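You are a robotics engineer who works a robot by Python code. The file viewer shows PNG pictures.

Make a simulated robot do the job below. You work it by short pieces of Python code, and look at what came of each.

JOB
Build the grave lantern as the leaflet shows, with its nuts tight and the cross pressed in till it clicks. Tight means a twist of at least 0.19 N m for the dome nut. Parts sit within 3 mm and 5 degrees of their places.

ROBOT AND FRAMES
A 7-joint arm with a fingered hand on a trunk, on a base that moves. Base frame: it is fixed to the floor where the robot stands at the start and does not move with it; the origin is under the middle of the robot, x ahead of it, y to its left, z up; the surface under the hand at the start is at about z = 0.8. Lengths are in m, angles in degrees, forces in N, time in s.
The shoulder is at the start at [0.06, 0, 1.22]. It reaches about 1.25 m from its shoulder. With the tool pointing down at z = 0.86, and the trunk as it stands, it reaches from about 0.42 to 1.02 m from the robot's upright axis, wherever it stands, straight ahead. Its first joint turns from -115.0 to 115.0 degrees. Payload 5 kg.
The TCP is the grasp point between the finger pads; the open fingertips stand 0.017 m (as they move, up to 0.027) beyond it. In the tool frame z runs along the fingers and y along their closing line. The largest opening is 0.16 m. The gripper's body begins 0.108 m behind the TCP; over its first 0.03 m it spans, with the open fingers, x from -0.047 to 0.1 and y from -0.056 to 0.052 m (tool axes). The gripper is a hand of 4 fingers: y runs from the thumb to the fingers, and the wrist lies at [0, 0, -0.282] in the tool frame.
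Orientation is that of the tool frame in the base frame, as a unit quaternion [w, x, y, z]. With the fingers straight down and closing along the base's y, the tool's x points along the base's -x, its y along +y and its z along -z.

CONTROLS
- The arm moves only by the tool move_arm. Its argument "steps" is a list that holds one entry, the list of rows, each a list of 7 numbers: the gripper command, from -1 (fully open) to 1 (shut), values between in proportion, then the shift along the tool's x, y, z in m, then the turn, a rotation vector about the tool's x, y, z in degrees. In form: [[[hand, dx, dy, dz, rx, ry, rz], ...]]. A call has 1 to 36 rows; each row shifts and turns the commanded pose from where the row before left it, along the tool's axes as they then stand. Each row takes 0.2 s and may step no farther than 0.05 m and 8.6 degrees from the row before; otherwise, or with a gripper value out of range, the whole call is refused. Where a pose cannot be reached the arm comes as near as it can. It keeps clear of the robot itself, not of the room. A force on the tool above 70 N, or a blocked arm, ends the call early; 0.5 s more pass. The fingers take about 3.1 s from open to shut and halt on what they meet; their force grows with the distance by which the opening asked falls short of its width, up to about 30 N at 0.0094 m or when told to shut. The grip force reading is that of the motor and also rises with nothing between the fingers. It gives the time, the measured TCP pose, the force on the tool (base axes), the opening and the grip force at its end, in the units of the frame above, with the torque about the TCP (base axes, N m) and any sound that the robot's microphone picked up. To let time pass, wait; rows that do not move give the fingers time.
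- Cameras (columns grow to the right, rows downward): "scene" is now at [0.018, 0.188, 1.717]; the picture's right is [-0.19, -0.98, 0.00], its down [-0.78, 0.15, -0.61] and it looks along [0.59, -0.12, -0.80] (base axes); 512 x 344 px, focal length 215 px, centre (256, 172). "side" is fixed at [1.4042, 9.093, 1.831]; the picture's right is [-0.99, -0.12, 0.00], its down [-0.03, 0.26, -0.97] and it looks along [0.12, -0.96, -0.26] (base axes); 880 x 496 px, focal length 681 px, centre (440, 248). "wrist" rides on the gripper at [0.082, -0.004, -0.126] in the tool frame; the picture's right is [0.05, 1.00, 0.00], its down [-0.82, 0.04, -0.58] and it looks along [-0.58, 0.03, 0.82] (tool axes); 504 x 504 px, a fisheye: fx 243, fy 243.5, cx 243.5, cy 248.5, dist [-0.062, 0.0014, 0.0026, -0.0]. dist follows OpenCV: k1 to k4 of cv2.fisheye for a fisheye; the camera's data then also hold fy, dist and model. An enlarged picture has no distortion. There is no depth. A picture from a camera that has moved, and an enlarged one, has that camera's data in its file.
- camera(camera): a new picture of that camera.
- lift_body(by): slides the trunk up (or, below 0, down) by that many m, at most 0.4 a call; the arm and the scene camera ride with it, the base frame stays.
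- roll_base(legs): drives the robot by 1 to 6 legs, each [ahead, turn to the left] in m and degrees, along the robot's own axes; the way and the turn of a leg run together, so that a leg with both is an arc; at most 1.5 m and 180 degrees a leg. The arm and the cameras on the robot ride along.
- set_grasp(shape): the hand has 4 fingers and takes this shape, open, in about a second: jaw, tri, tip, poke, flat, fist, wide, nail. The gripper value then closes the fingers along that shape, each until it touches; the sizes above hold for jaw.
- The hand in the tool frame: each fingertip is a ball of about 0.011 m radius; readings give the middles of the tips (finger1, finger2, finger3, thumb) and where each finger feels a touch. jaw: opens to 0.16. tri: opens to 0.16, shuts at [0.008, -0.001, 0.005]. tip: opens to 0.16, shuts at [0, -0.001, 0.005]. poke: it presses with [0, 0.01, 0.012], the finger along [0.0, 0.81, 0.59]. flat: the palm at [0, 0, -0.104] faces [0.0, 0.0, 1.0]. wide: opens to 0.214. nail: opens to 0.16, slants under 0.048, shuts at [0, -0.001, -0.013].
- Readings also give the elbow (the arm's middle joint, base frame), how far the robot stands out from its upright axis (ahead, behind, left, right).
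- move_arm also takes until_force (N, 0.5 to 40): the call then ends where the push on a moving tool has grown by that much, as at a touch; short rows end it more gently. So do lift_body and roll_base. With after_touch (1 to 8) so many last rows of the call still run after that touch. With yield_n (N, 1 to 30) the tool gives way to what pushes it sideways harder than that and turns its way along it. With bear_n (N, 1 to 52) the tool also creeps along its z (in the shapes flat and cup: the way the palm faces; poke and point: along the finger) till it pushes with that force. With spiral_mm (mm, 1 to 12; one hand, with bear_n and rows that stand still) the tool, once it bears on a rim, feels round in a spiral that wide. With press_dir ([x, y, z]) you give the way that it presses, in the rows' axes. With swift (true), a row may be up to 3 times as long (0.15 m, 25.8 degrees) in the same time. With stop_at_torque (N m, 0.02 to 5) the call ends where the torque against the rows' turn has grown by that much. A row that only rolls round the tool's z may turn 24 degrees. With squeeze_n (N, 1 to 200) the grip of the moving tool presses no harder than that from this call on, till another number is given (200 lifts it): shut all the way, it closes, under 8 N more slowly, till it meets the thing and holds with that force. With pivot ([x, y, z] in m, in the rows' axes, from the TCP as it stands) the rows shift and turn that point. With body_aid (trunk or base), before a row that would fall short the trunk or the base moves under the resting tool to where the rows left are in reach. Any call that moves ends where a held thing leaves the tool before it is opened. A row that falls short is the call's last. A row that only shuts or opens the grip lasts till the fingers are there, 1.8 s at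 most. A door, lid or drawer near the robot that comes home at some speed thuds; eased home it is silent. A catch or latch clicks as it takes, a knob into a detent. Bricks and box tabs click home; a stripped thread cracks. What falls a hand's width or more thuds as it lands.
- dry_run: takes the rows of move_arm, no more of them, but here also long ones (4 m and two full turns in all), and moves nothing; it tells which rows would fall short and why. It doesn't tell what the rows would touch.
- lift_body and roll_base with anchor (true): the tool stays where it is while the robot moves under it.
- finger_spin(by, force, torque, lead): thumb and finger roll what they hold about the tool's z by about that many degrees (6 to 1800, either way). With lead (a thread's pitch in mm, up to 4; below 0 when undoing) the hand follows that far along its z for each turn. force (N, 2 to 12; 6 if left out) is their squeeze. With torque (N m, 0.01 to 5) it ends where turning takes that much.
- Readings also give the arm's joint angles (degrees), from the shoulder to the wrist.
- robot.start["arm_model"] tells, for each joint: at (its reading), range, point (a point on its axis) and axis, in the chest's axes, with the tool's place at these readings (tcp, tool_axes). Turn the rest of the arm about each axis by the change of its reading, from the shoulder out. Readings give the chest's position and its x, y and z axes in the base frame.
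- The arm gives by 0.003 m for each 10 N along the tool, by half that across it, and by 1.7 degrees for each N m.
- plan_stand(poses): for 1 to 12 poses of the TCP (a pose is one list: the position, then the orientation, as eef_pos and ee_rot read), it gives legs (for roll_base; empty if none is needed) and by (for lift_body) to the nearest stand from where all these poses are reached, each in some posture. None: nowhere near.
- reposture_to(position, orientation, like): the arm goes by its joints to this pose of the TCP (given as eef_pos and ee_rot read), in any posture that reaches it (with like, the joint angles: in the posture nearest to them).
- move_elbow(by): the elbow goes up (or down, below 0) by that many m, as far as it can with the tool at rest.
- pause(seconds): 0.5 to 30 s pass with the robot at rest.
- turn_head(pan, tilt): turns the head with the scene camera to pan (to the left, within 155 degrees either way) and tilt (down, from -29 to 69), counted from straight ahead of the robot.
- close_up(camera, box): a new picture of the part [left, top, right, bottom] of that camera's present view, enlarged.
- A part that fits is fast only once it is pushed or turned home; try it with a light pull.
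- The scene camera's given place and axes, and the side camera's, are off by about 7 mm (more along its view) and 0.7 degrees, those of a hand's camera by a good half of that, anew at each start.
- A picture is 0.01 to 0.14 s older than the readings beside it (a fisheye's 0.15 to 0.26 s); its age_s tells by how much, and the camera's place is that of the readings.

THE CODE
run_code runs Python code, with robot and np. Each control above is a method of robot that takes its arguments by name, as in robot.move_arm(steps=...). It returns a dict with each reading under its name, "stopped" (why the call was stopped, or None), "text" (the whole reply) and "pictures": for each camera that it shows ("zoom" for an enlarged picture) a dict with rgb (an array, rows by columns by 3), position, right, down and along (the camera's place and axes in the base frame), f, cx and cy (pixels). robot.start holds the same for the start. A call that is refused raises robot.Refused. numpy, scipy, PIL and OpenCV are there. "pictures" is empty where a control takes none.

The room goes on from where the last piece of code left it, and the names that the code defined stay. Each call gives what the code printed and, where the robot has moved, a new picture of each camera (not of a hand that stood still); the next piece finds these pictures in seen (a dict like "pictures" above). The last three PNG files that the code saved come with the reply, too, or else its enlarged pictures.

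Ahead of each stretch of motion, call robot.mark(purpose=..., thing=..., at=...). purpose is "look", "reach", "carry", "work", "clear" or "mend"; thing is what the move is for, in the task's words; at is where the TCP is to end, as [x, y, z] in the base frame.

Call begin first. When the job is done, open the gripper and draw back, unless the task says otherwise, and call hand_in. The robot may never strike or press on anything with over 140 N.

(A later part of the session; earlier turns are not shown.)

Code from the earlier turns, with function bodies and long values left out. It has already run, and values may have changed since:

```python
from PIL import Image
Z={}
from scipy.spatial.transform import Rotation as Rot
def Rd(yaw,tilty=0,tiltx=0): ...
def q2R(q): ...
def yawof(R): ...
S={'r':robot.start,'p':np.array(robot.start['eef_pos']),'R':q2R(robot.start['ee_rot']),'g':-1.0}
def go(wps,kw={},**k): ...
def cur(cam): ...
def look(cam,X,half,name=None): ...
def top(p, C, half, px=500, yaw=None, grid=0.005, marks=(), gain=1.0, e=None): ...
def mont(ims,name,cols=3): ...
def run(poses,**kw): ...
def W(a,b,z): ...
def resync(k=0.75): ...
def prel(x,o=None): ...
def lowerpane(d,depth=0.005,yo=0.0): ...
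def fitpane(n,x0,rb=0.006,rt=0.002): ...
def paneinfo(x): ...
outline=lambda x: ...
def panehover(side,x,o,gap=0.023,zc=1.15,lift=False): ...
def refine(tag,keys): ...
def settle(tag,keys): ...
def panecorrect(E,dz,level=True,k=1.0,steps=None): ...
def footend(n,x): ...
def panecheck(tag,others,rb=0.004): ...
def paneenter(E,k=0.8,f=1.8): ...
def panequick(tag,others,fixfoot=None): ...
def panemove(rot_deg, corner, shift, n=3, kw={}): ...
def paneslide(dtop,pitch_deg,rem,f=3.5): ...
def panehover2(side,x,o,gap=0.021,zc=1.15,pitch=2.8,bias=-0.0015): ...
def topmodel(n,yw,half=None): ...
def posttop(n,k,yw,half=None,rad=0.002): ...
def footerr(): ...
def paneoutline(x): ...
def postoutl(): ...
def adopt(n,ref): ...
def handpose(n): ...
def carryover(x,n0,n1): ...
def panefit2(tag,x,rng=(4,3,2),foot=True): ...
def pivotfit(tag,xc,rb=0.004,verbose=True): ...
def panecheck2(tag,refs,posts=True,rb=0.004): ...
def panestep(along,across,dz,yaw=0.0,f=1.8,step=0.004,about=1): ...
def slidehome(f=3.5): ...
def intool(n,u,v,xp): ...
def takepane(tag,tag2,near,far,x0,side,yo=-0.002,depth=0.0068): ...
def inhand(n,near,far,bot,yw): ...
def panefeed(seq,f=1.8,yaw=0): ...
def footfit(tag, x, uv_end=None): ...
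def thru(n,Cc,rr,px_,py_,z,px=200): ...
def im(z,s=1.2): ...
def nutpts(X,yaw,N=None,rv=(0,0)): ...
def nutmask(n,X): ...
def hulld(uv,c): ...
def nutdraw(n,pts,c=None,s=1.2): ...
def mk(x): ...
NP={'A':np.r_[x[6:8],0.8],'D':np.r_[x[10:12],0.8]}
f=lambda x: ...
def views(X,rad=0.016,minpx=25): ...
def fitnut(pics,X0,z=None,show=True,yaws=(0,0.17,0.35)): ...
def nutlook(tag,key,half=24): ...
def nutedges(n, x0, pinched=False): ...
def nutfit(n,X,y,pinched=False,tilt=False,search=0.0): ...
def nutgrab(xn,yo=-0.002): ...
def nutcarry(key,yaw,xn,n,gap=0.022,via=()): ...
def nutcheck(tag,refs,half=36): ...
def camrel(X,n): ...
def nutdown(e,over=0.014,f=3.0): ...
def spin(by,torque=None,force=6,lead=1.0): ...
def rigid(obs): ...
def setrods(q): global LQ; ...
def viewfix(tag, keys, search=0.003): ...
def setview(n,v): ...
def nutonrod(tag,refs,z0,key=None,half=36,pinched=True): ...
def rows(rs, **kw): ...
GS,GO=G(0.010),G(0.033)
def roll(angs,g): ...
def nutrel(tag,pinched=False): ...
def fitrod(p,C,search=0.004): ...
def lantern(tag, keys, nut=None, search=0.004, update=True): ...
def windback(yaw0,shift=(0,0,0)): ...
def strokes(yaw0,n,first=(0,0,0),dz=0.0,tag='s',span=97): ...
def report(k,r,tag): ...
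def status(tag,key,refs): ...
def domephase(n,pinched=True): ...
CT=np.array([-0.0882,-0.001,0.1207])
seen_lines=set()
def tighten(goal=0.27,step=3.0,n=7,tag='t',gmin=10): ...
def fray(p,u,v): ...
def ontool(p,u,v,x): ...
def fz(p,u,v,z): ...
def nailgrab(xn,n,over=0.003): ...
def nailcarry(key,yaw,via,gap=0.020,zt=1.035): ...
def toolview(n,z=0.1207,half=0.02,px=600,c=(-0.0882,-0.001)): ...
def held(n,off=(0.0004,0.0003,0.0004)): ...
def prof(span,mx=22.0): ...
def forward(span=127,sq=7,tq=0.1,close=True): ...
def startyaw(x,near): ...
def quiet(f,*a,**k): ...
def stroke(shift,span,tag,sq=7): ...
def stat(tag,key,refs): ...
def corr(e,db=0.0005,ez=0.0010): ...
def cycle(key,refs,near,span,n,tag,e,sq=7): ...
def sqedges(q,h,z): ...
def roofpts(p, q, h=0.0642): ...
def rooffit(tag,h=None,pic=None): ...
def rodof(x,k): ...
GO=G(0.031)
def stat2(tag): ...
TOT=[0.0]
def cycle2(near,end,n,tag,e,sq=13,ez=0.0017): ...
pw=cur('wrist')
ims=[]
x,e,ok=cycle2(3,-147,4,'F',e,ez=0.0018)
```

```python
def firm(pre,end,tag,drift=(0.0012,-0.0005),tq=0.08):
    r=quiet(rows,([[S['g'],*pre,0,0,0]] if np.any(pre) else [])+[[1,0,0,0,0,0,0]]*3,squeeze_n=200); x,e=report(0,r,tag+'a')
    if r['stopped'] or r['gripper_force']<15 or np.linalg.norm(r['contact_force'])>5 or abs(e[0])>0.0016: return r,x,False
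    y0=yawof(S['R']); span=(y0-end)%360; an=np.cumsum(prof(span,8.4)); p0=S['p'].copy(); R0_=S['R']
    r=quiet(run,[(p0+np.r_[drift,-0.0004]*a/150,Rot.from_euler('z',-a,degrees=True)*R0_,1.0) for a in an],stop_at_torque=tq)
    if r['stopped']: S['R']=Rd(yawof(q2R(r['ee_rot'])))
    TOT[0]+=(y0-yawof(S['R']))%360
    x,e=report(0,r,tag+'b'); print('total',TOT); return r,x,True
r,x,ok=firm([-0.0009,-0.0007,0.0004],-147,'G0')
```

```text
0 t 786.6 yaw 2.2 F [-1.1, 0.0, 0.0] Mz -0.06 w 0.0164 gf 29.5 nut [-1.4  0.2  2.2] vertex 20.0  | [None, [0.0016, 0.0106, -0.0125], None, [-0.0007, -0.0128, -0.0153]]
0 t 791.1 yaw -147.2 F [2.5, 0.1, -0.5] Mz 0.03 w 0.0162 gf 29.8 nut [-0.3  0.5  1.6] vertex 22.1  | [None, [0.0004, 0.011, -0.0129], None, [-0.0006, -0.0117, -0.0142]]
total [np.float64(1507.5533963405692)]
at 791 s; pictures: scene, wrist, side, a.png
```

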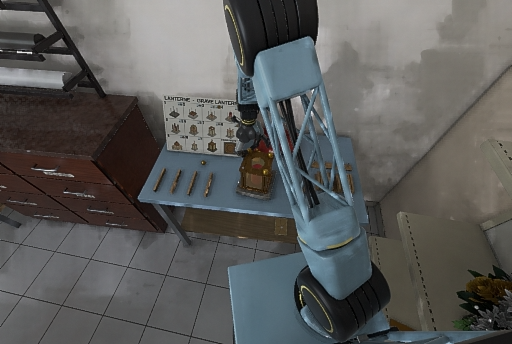

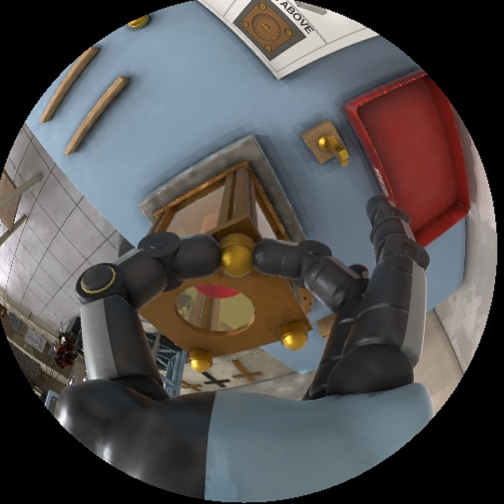

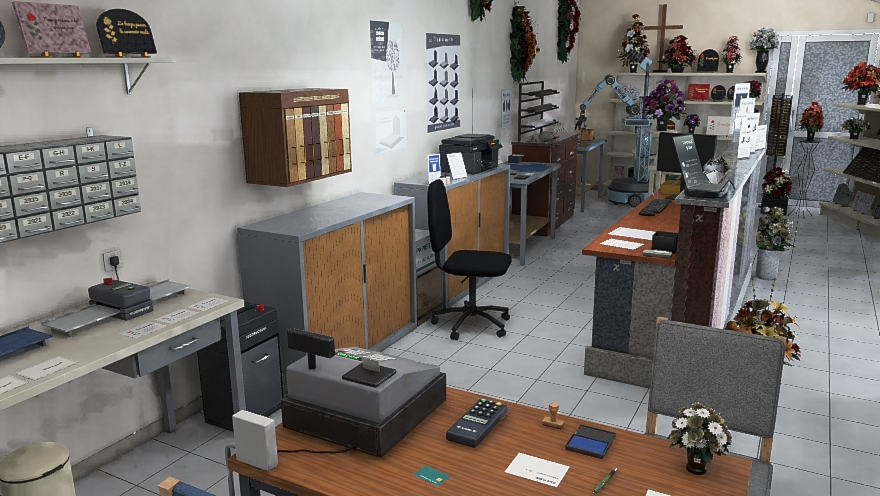

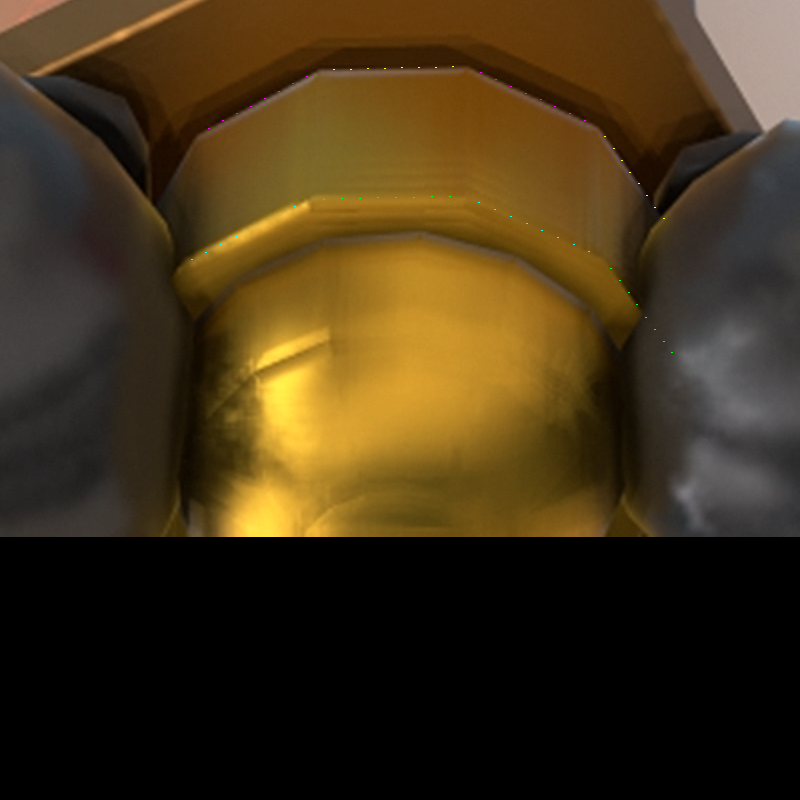

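```python
sh=S['R'].inv().apply([-0.0006,0.0003,0.0003])
r=windback(startyaw(x,-5),sh); x,e=stat2('G1'); Image.new('RGB',(8,8)).save('b.png')
d=np.array([e[0],e[1],e[2]-0.0016]); pre=np.where(np.abs(d)>[0.0007,0.0009,0.0007],d*0.8,0); print(pre)
if np.linalg.norm(r['contact_force'])<2.5 and np.abs(e).max()<0.0035: r,x,ok=firm(pre,-147,'G2')
```

```text
t 794.9 pos [0.6904, 0.0853, 0.9705] yaw 7.34 zax [0. 0.] F [0.2, 0.0, 0.9] M [-0.01, -0.02, -0.02] w 0.0318 gf 0.1 | err mm [ 0.6  0.8 -0.2]
G1 open: yaw 7.1 nut [ 0.8 -0.1  3.6] vertex 22.3 base over roof 3.26 roof under cam 127.6 roof [  0.6258   0.0602 -25.9426]
[0.0006 0.     0.0016]
at 795 s; pictures: scene, wrist, side, a.png, b.png
```

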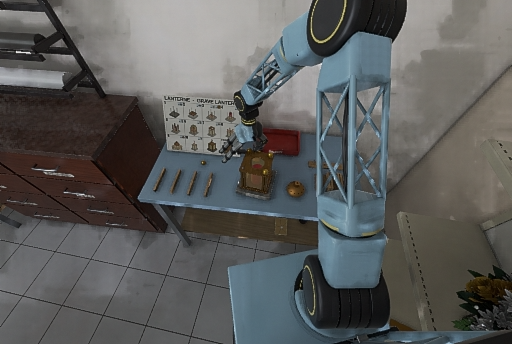

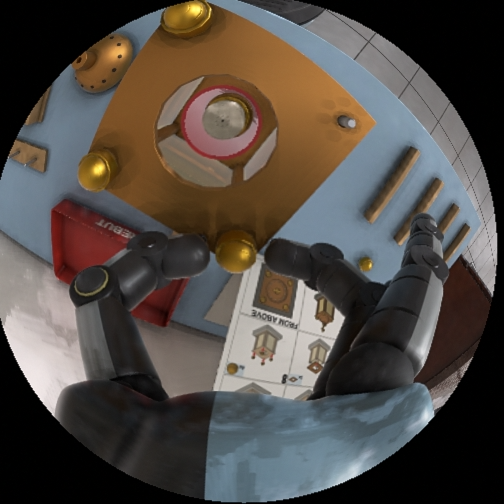

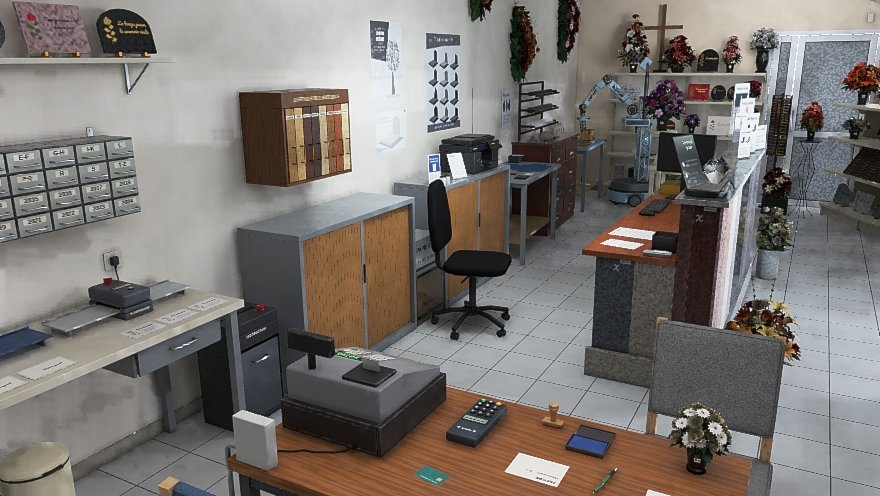

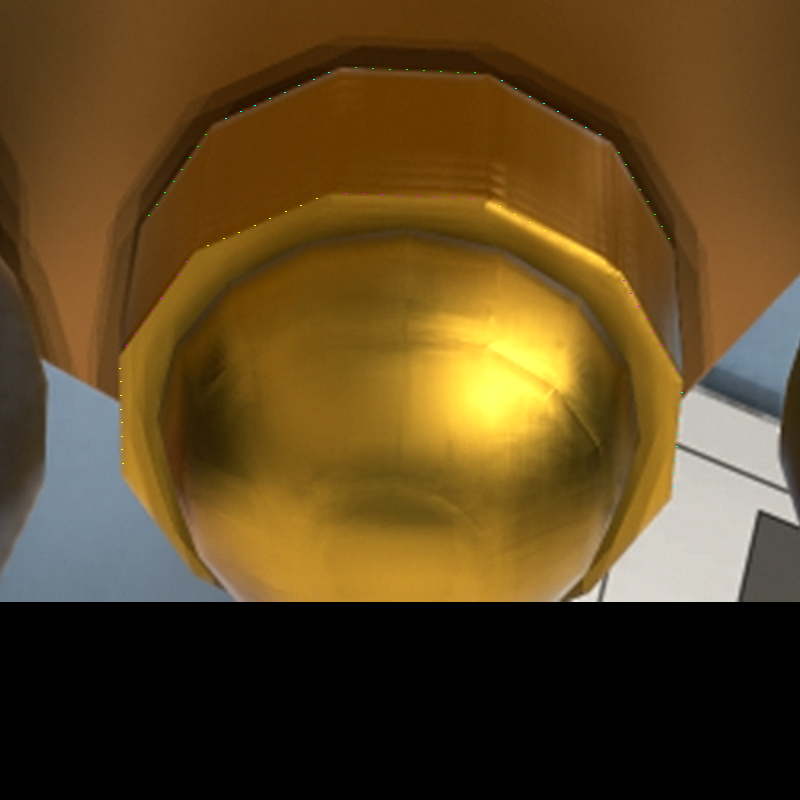

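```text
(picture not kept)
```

```python
r,x,ok=firm([0.0006,0,0.0016],-147,'G2')
```

```text
0 t 796.8 yaw 7.2 F [-4.3, -0.8, -0.3] Mz -0.02 w 0.0179 gf 29.6 nut [-1.  -0.2  0.4] vertex 16.8  | [None, [-0.0021, 0.0107, -0.0131], None, [-0.001, -0.0125, -0.0145]]
0 t 801.2 yaw -134.5 F [1.6, -1.2, -0.2] Mz -0.05 w 0.0161 gf 29.8 nut [-3.5 -0.1  2.9] vertex 17.6 stopped in row 19: the torque grew by the amount asked; the commanded  | [None, [-0.0002, 0.0107, -0.0112], None, [-0.0006, -0.0118, -0.0132]]
total [np.float64(1649.0727713612482)]
at 801 s; pictures: scene, wrist, side, a.png
```

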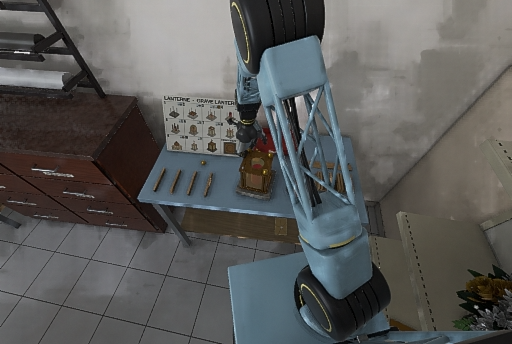

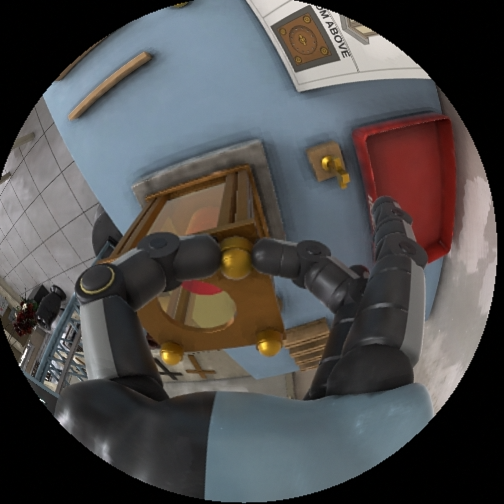

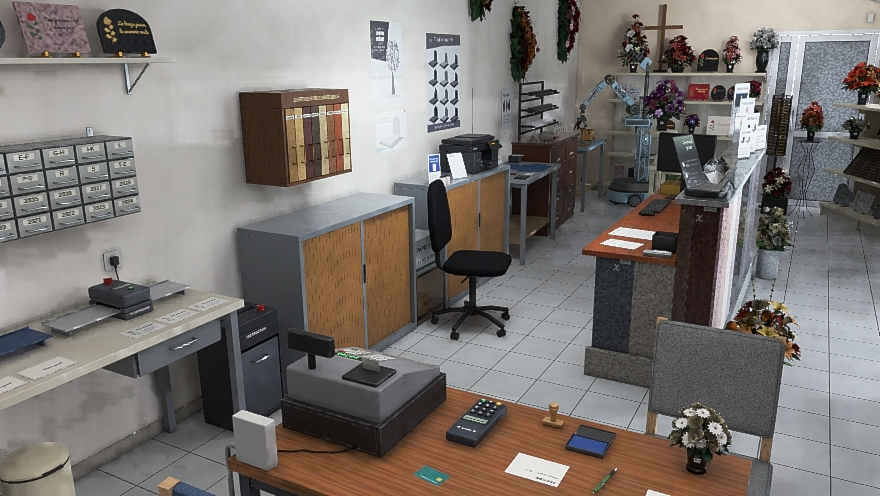

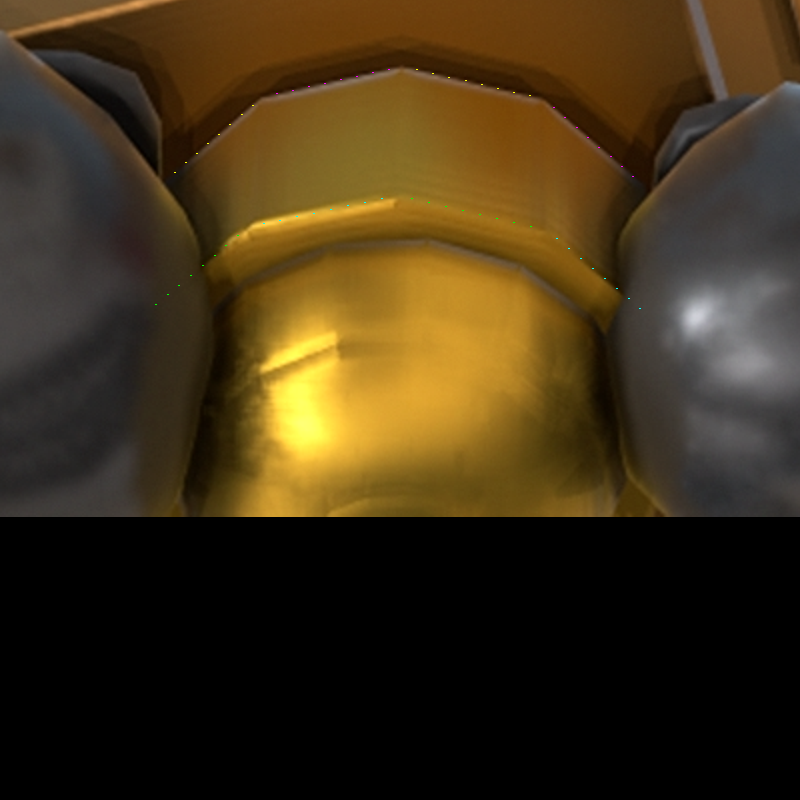

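```python
S['R']=q2R(S['r']['ee_rot'])
r=windback(startyaw(x,-80),(-0.0022,0,0.0002)); x,e=stat2('G3'); Image.new('RGB',(8,8)).save('b.png')
q=lantern('G3',['NL'],('FL',x[:3]),search=0.005,update=False)
```

```text
t 803.5 pos [0.6929, 0.0852, 0.9691] yaw -87.57 zax [ 0.0057 -0.0027] F [1.1, -0.6, 0.3] M [-0.01, -0.02, 0.0] w 0.032 gf 0.0 | err mm [0.5 0.1 1. ]
G3 open: yaw -87.4 nut [ 0.1 -1.3  1.9] vertex 17.8 base over roof 39.19 roof under cam 161.5 roof [  0.5991   0.0593 -26.3369]
lantern from ['NL'] centre [0.6246 0.0612] yaw -26.16 dz -0.1 mm worst 0.1
   nut base over roof 3.52 mm
at 803 s; pictures: scene, wrist, side, a.png, b.png
```

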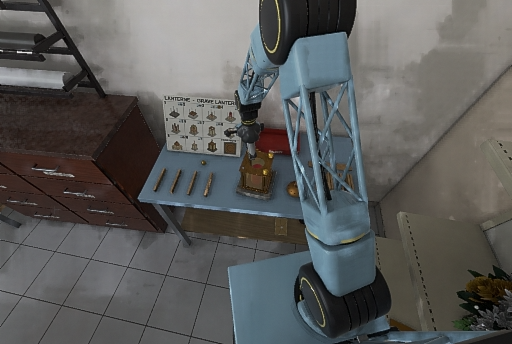

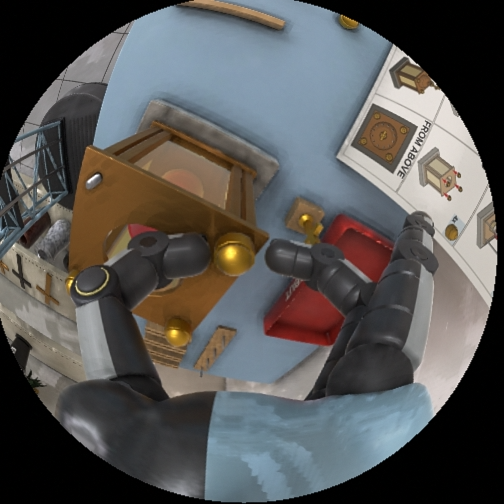

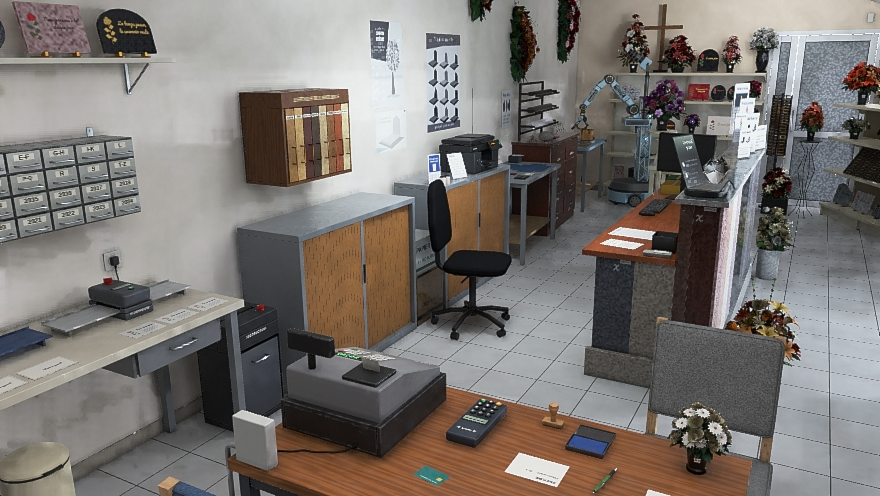

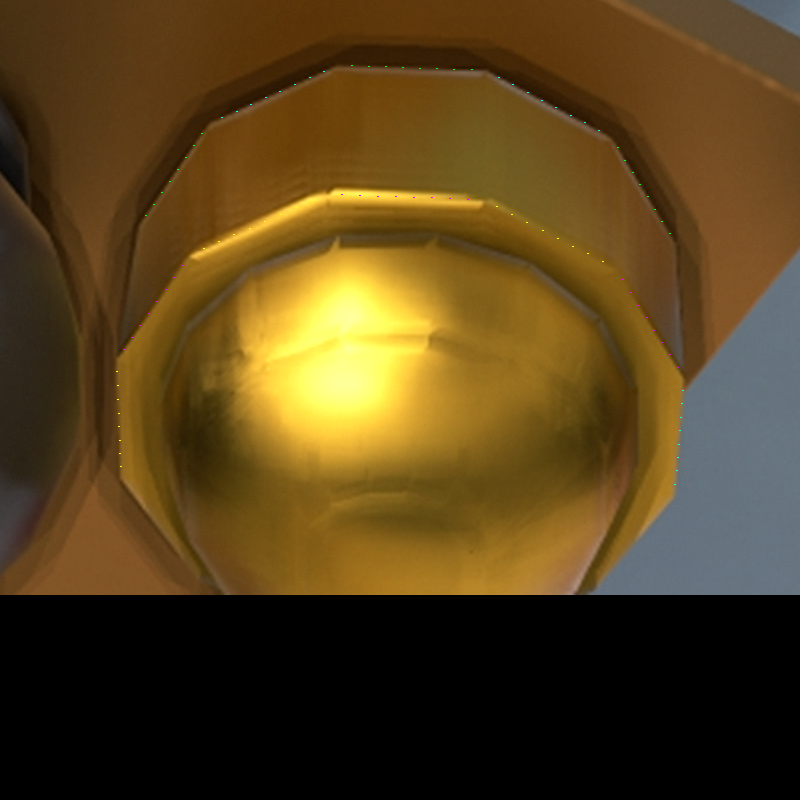

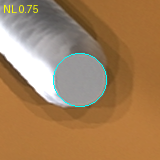

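```python
r=rows([[GO,0.0002,-0.0008,0.0004,0,0,0]]+[[1,0,0,0,0,0,0]]*3,squeeze_n=200); x,e=report(0,r,'G4')
if r['gripper_force']>15 and np.linalg.norm(r['contact_force'])<5: r=tighten(goal=0.26,step=5.0,n=7,tag='G5')
```

```text
t 805.6 pos [0.6922, 0.0849, 0.9671] yaw -87.57 zax [ 0.0072 -0.0041] F [-1.3, 0.0, 0.0] M [0.0, -0.01, -0.09] w 0.0161 gf 30.1 | err mm [ 0.6 -0.4 -0.6]
   >> mean force: [0.28, 0.15, 0.28]
   >> touch: [-, [0.0013, 0.0106, -0.0126], -, [-0.0004, -0.0127, -0.0141]]
0 t 805.6 yaw -87.6 F [-1.3, 0.0, 0.0] Mz -0.09 w 0.0161 gf 30.1 nut [-2.1 -0.3  4.8] vertex 19.5  | [None, [0.0013, 0.0106, -0.0126], None, [-0.0004, -0.0127, -0.0141]]
0 t 806.4 yaw -92.4 F [2.8, -0.1, 0.4] Mz 0.1 w 0.0161 gf 29.9 nut [-1.7  0.1  4.3] vertex 16.6  | [None, [0.0001, 0.0107, -0.014], None, [0.0, -0.0122, -0.0152]]
at 806 s; pictures: scene, wrist, side, a.png
```

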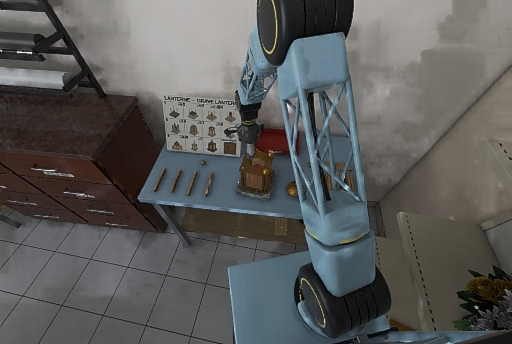

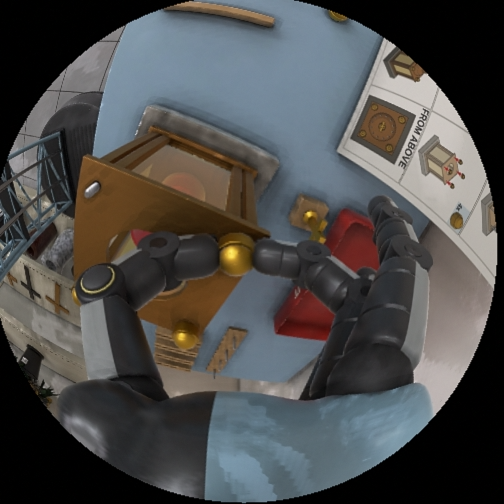

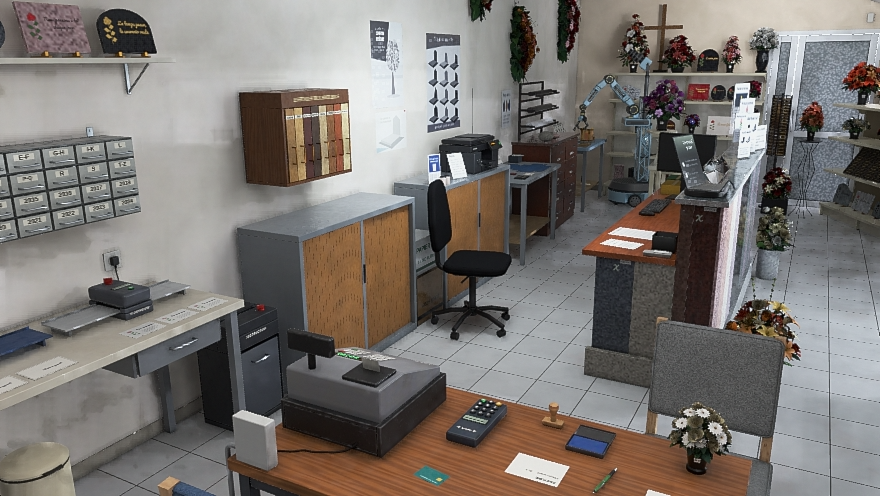

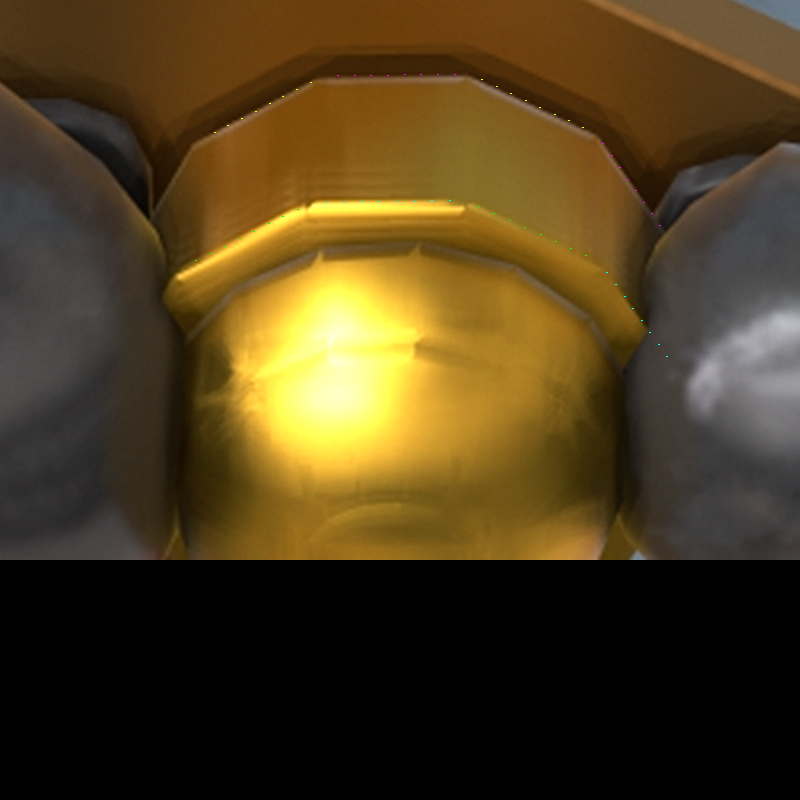

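```python
def tighten(goal=0.27,step=3.0,n=7,tag='t',gmin=10):
    hi=0
    for k in range(n):
        r=quiet(rows,roll([step/2,step/2],1.0),stop_at_torque=0.25)
        x,e=report(k,r,tag); extra_=[l for l in r['text'].split('\n') if l.split(':')[0] not in seen_lines]
        if extra_: print('   >>',extra_)
        s=e[0]+0.73*e[2]
        if r['stopped'] or r['moment'][2]>=goal or r['gripper_force']<gmin or np.linalg.norm(r['contact_force'])>8 or not -0.0015<s<0.0035: break
    return r
r=tighten(goal=0.26,step=4.0,n=8,tag='G6')
```

```text
0 t 807.2 yaw -96.2 F [0.4, -0.8, -0.2] Mz 0.16 w 0.0161 gf 30.5 nut [-2.5 -0.3  5.2] vertex 17.2  | [None, [-0.0003, 0.0102, -0.0131], None, [0.0003, -0.0129, -0.0144]]
1 t 807.9 yaw -100.2 F [-1.3, 0.4, -0.4] Mz 0.22 w 0.0161 gf 29.6 nut [-2.2  0.   5.1] vertex 16.0  | [None, [0.0, 0.0088, -0.0132], None, [0.0013, -0.0129, -0.0144]]
2 t 808.5 yaw -104.0 F [2.7, -2.1, 0.5] Mz 0.18 w 0.0161 gf 30.0 nut [-2.1 -0.2  4.6] vertex 13.0  | [None, [-0.0017, 0.0113, -0.0128], None, [0.0013, -0.0126, -0.0153]]
3 t 809.2 yaw -107.8 F [2.4, 0.1, -0.5] Mz 0.22 w 0.0161 gf 30.0 nut [-2.1 -0.1  4.7] vertex 10.6  | [None, [-0.0006, 0.0112, -0.0126], None, [0.0009, -0.0129, -0.0144]]
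4 t 810.2 yaw -111.9 F [0.0, 0.9, -0.7] Mz 0.27 w 0.0161 gf 30.3 nut [-2.5 -0.2  5. ] vertex 7.2  | [None, [-0.0007, 0.0108, -0.0134], None, [0.0008, -0.0128, -0.0151]]
at 810 s; pictures: scene, wrist, side, a.png
```

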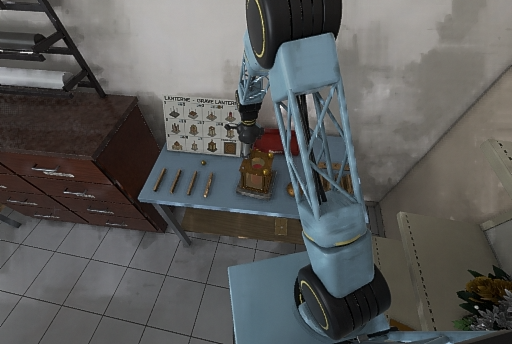

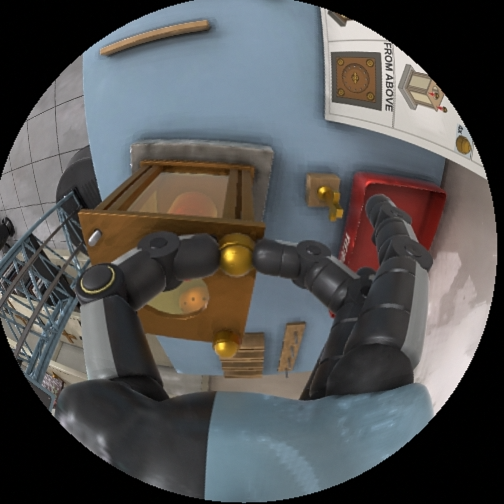

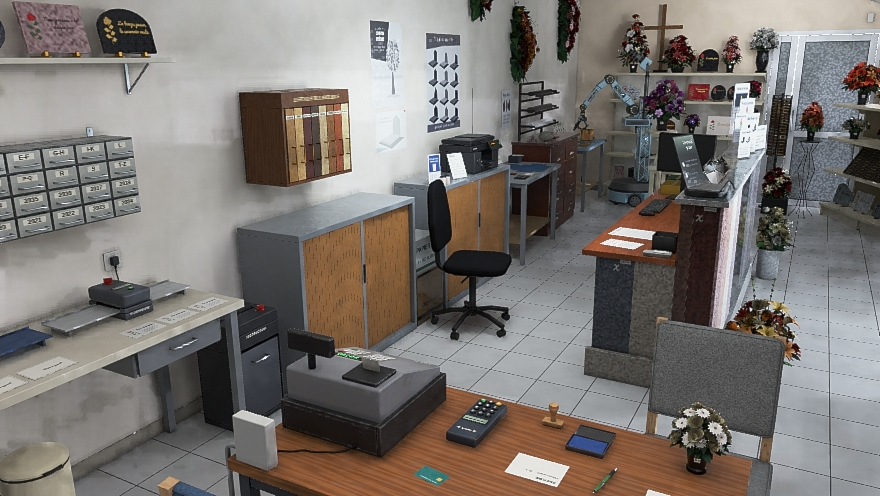

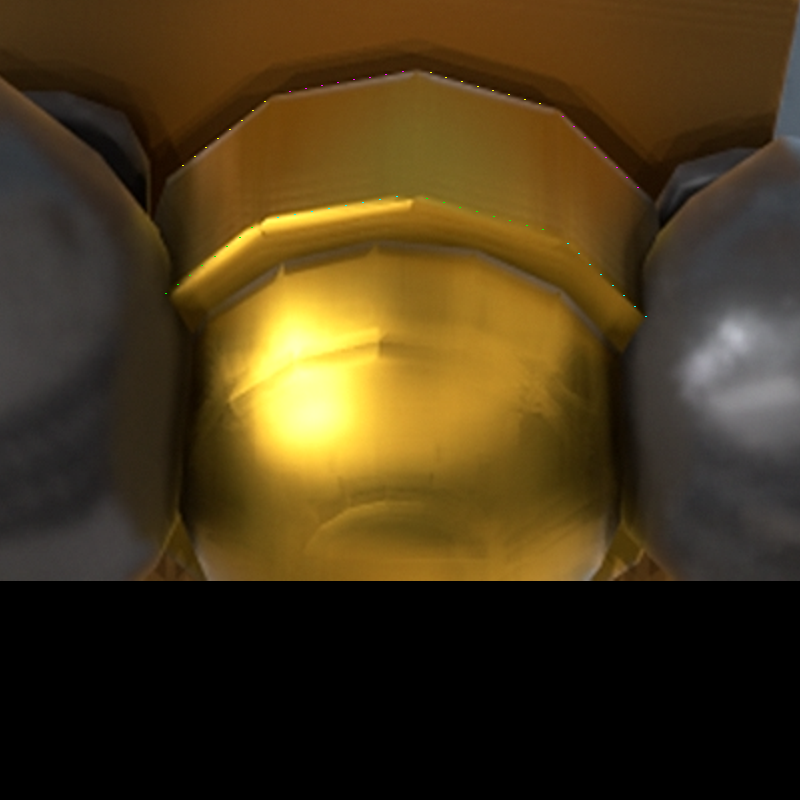

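```python
r=rows(roll([1.5,1.5,1.5,0,0],1.0)); x,e=report(0,r,'G7')
assert r['moment'][2]>0.22
robot.mark(purpose="clear",thing="dome nut",at=[0.692,0.085,1.01])
r=rows([[GO,0,0,0,0,0,0]])
assert r['width']>0.028 and np.linalg.norm(r['contact_force'])<4
x,e=quiet(nutrel,'G8',False); q=lantern('G8',['NL'],('FL',x[:3]),search=0.005,update=False); print(np.round(e*1000,1),np.degrees(x[3])%30)
DONE=['NR','FR','FL']
S['R']=q2R(r['ee_rot']); p0=S['p'].copy(); C=NP['A']
robot.mark(purpose="reach",thing="dome nut",at=[float(C[0]),float(C[1]),0.80])
r=go([(p0+[0,0,0.065],Rd(-112)),([0.745,0.245,1.02],Rd(-45)),([C[0],C[1],0.92],Rd(-14)),([C[0],C[1],0.843],None)],rad=0.05,v=0.04,acc=0.008,w=8.3)
resync()
X,y,X2=nutlook('A1','A',30)
xn,i=nutfit('A1_n',X2,y); print((camrel(xn[:3],'A1_n')-CT)*1000); i.save('a.png')
top(cur('wrist'),W(0.08,0.33,0.80),0.15,750,grid=0.05,gain=1.1).save('b.png')
```

```text
t 811.3 pos [0.6914, 0.0849, 0.9688] yaw -116.50 zax [ 0.0021 -0.0034] F [0.5, 1.1, 0.8] M [-0.06, -0.02, 0.26] w 0.0161 gf 29.7 | err mm [-0.2 -0.4  1.1]
   >> mean force: [-0.48, 0.41, -0.55]
   >> touch: [-, [-0.0016, 0.0112, -0.0123], -, [0.0012, -0.0131, -0.0141]]
0 t 811.3 yaw -116.5 F [0.5, 1.1, 0.8] Mz 0.26 w 0.0161 gf 29.7 nut [-2.3  0.1  5.2] vertex 4.2  | [None, [-0.0016, 0.0112, -0.0123], None, [0.0012, -0.0131, -0.0141]]
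t 813.7 pos [0.6915, 0.085, 0.9684] yaw -116.91 zax [ 0.0021 -0.0034] F [0.3, 0.6, 0.3] M [0.0, -0.03, -0.01] w 0.0316 gf 0.0 | err mm [-0.1 -0.3  0.7]
   >> mean force: [0.0, 0.1, -0.22]
lantern from ['NL'] centre [0.6237 0.062 ] yaw -25.71 dz 0.1 mm worst 0.4
   nut base over roof 3.97 mm
[ 0.1 -0.3  0.7] 4.531236173206215
t 818.1 pos [0.8012, 0.3204, 0.8444] yaw -14.01 zax [-0.0017  0.0022] F [0.2, 0.1, -0.6] M [-0.01, -0.02, 0.04] w 0.0316 gf 0.0 | err mm [-1.7  0.3  1.4]
['A1_n'] nut [0.8022 0.3198 0.8028] [0.099  0.284  0.8028] vertex yaw 15.7 med px 4.38
['A1_n'] nut [0.8041 0.3192 0.7986] [0.101  0.284  0.7986] vertex yaw 15.3 med px 1.33
nut in tool mm [-1.2289 -0.385  41.5968] free z [-3.1562 -0.5401 45.758 ] flat vs pinch 14.7
edgefit median px 0.21
nut [0.8033 0.3194 0.7997] in tool mm [-2.3493 -0.5302 44.657 ] flat vs pinch 14.3 tilt [0. 0.]
[-0.2115  0.7253 48.004 ]
at 818 s; pictures: scene, wrist, side, a.png, b.png
```

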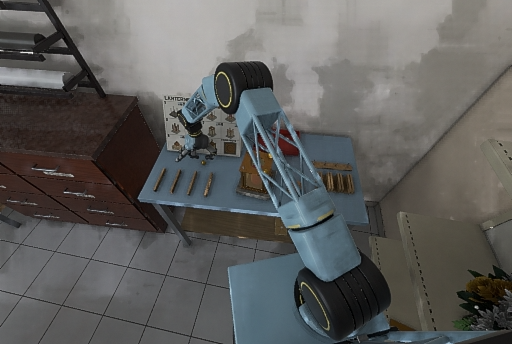

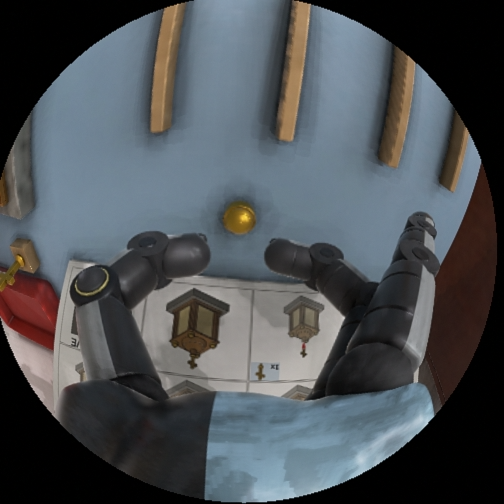

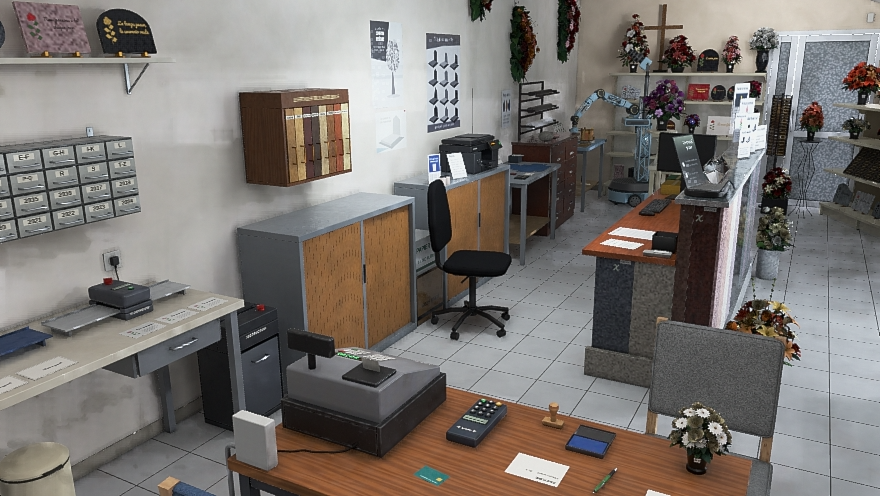

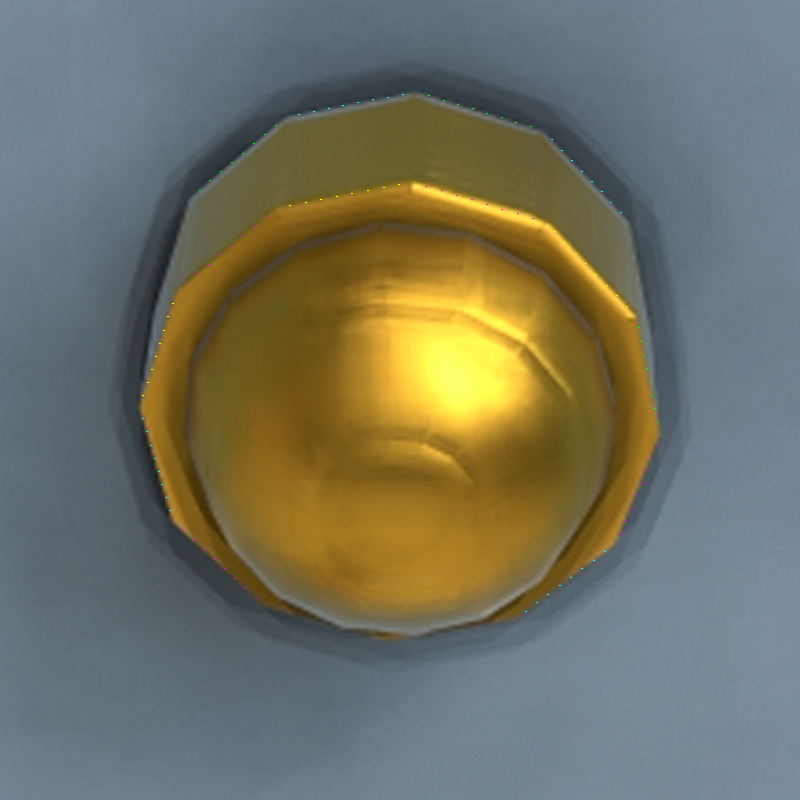

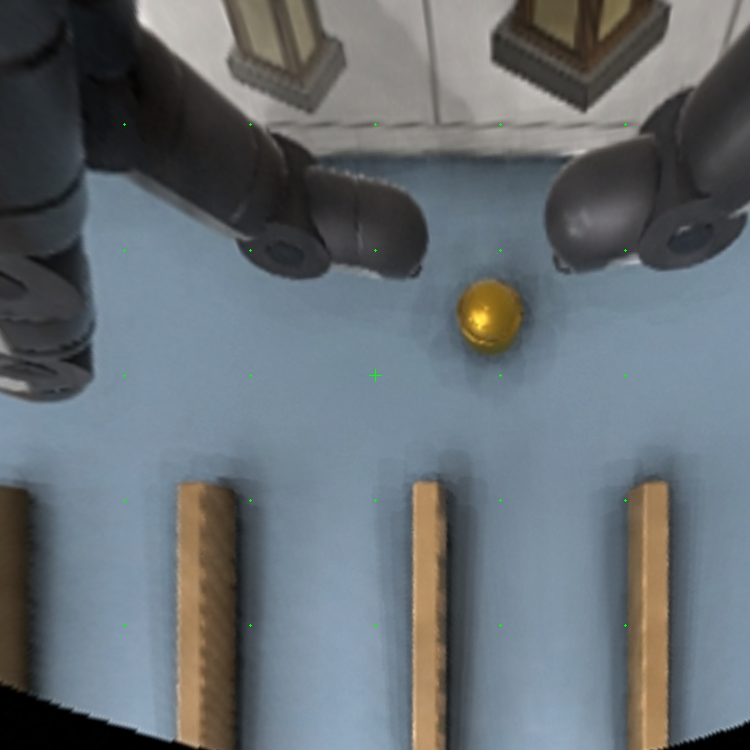

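```python
def nailgrab(xn,n,over=0.003,dyaw=None):
    R=q2R(Z[n]['rd']['ee_rot']); e=camrel(xn[:3],n)-CT
    if dyaw is None: dyaw=(np.degrees(xn[3])+15-yawof(R)+15)%30-15
    d=R.apply(e); p0=S['p'].copy(); dz=-d[2]; R0_=S['R']
    ds=list(np.arange(0.005,dz-0.005,0.005))+list(dz+np.arange(-0.004,over+1e-6,0.0014))
    return run([(p0+np.r_[d[:2],0]*0.7*min(1,(i+1)/3)+[0,0,-h],Rot.from_euler('z',dyaw*min(1,(i+1)/3),degrees=True)*R0_,S['g']) for i,h in enumerate(ds)],until_force=2.5)
r=nailgrab(xn,'A1_n',dyaw=-1.0)
x,e=report(0,r,'A2'); OFF=e.copy()
if np.abs(e[:2]).max()<0.0021 and e[2]<0.0016:
    r=rows([[GS,0,0,0,0,0,0]]*2,squeeze_n=9)
    if r['gripper_force']<5: r=rows([[GS,0,0,0,0,0,0]]*2)
    if r['gripper_force']>=5 and not r['stopped']:
        robot.mark(purpose="carry",thing="dome nut",at=[0.601,0.128,0.974])
        r=rows([[GS,0,0,-d,0,0,0] for d in(0.004,0.008,0.008,0.008,0.008)])
    x,e=report(0,r,'A3')
    mont([toolview(n) for n in['A2x0_n','A3x0_n','D3x0_n']],'a.png',3)
```

```text
t 821.0 pos [0.8032, 0.3213, 0.7983] yaw -14.82 zax [0.0005 0.004 ] F [-0.2, -0.2, 2.0] M [0.0, 0.03, 0.01] w 0.0316 gf 0.0 | err mm [1.4 0.4 0. ]
   >> touch: [-, [0.0001, 0.019, -0.0015], -, [0.0, -0.0278, -0.0024]]
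   >> stopped in row 12: the force on the tool changed by as much as was asked; the commanded pose now lies on the row's line, as far along as the tool got
0 t 821.0 yaw -14.8 F [-0.2, -0.2, 2.0] Mz 0.01 w 0.0316 gf 0.0 nut [1.7 0.1 0.4] vertex 15.2 stopped in row 12: the force on the tool changed by as much as was ask | [None, [0.0001, 0.019, -0.0015], None, [0.0, -0.0278, -0.0024]]
t 822.0 pos [0.8032, 0.3215, 0.7994] yaw -14.82 zax [0.003  0.0077] F [1.2, 2.4, 2.7] M [0.35, -0.09, -0.05] w 0.0207 gf 8.9 | err mm [1.4 0.6 1.1]
   >> mean force: [0.15, -0.11, 1.41]
   >> touch: [[0.0298, 0.1196, -0.0006], [-0.0013, 0.0096, -0.012], [-0.0305, 0.1191, -0.0002], [0.0012, -0.0129, -0.015]]
t 823.5 pos [0.8031, 0.3206, 0.8344] yaw -14.82 zax [0.0003 0.002 ] F [0.0, -0.8, 0.2] M [-0.03, -0.01, 0.03] w 0.0187 gf 9.1 | err mm [ 1.2 -0.2  0.1]
   >> touch: [-, [-0.0009, 0.0107, -0.0121], -, [0.0016, -0.0127, -0.0141]]
0 t 823.5 yaw -14.8 F [0.0, -0.8, 0.2] Mz 0.03 w 0.0187 gf 9.1 nut [0.9 0.1 1.4] vertex 13.3  | [None, [-0.0009, 0.0107, -0.0121], None, [0.0016, -0.0127, -0.0141]]
at 824 s; pictures: scene, wrist, side, a.png
```

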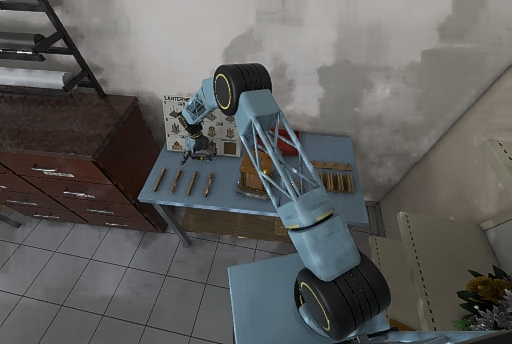

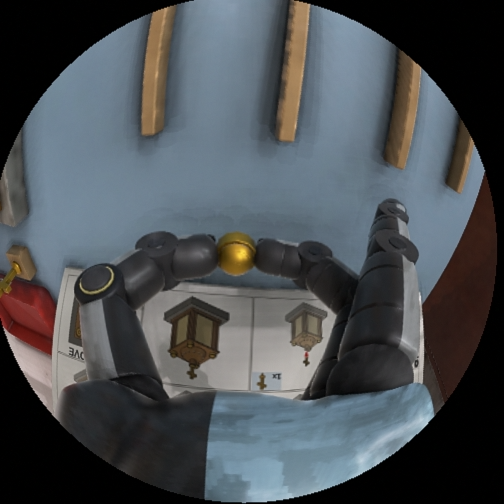

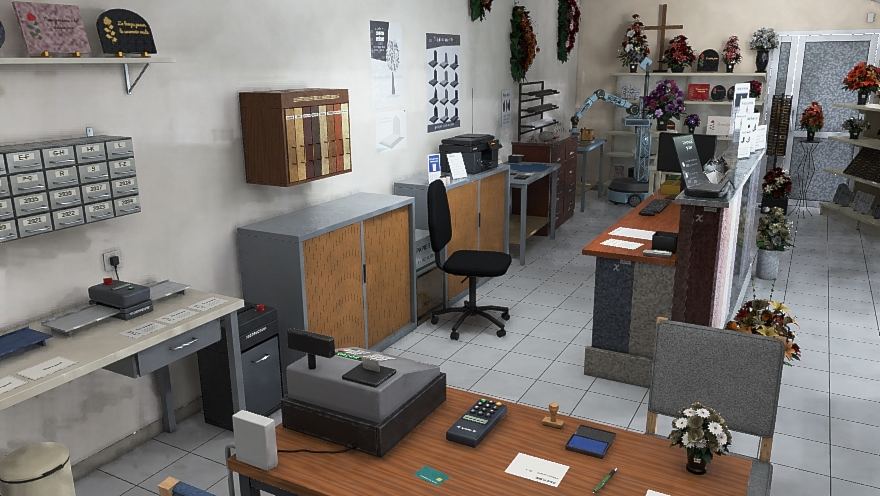

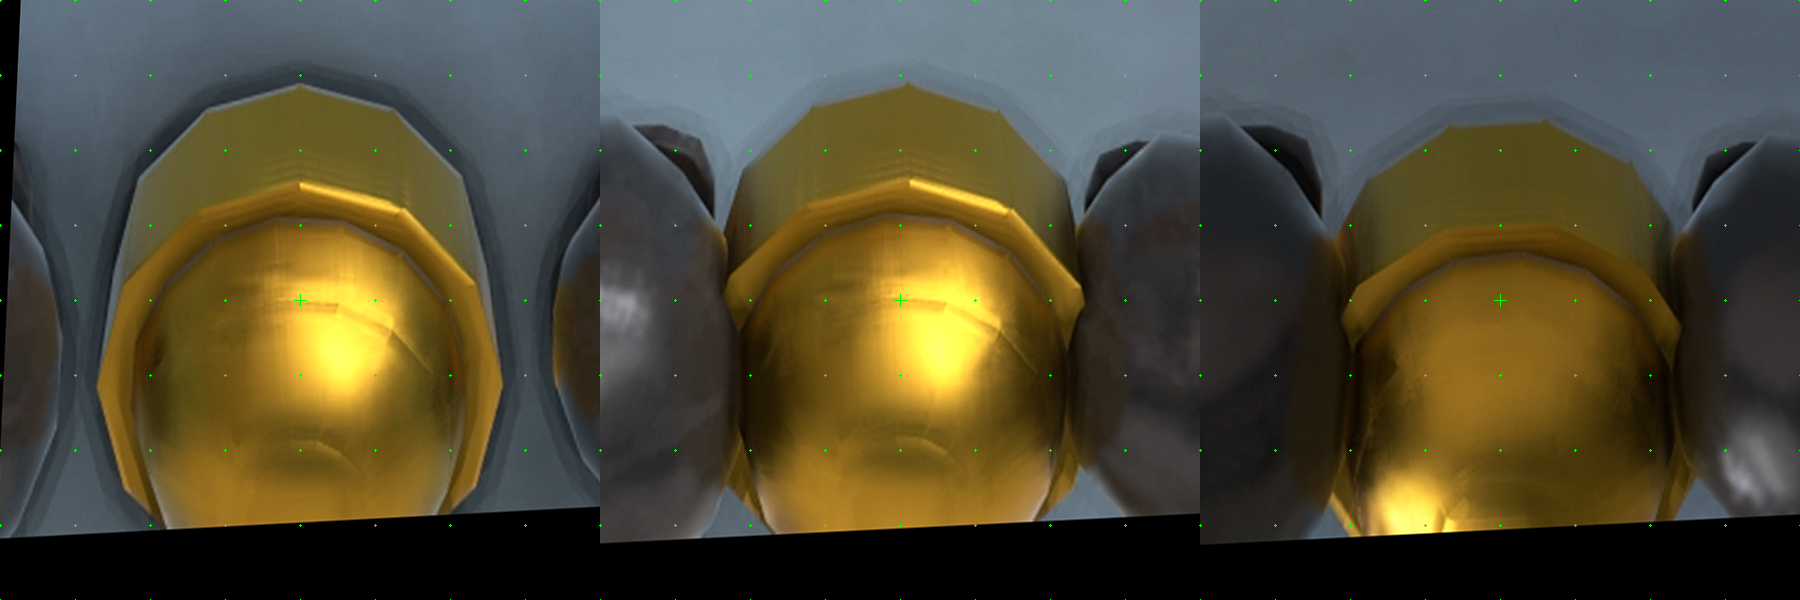

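```python
OFF=(0.0017,0.0002,0.0004); resync(0.5); p0=S['p'].copy()
r=nailcarry('NL',85,[(p0+[-0.005,0,0.07],Rd(-10)),([0.72,0.26,1.03],Rd(35))])
x,_=report(0,r,'A4')
xr=rooffit('A4'); look('wrist',rodof(xr,'NL'),28,'A4_rod'); X,s=fitrod(Z['A4_rod'],rodof(xr,'NL'),0.004)
RO=X-rodof(xr,'NL'); print('rod vs roof model mm',RO*1000,s)
e=held('A4x0_n',OFF)-X; print(e*1000,[l for l in r['text'].split('\n') if l.startswith('joint')])
mont([toolview(n,half=0.026) for n in['A3x0_n','A4x0_n']]+[top(Z['A4_rod'],X,0.006,600,grid=0,marks=[(X,0.002)],gain=1.3)],'a.png',3)
```

```text
t 827.8 pos [0.6023, 0.1285, 0.9955] yaw 84.73 zax [-0.0013  0.0015] F [0.5, 0.6, -0.9] M [0.02, 0.02, 0.02] w 0.0187 gf 8.8 | err mm [ 1.   0.3 -0.6]
   >> touch: [-, [-0.0014, 0.0116, -0.0121], -, [0.0007, -0.0132, -0.0146]]
0 t 827.8 yaw 84.7 F [0.5, 0.6, -0.9] Mz 0.02 w 0.0187 gf 8.8 nut [0.5 0.  2.2] vertex 22.7  | [None, [-0.0014, 0.0116, -0.0121], None, [0.0007, -0.0132, -0.0146]]
edgefit median px 0.10
roof [0.6238 0.0613] yaw -26.04 dz -4.4 edges [0, 1, 2, 3]
rod vs roof model mm [-0.2162 -0.8475  0.    ] 0.7904980549883276
[ 3.0422 -0.8106 23.4032] ['joint angles: [20.3, 34.3, 41.3, 119.4, -35.8, 39.3, -129.9]', "joints allow a turn about the tool's z of: [360.0, -70.0]"]
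at 828 s; pictures: scene, wrist, side, b.png, a.png
```

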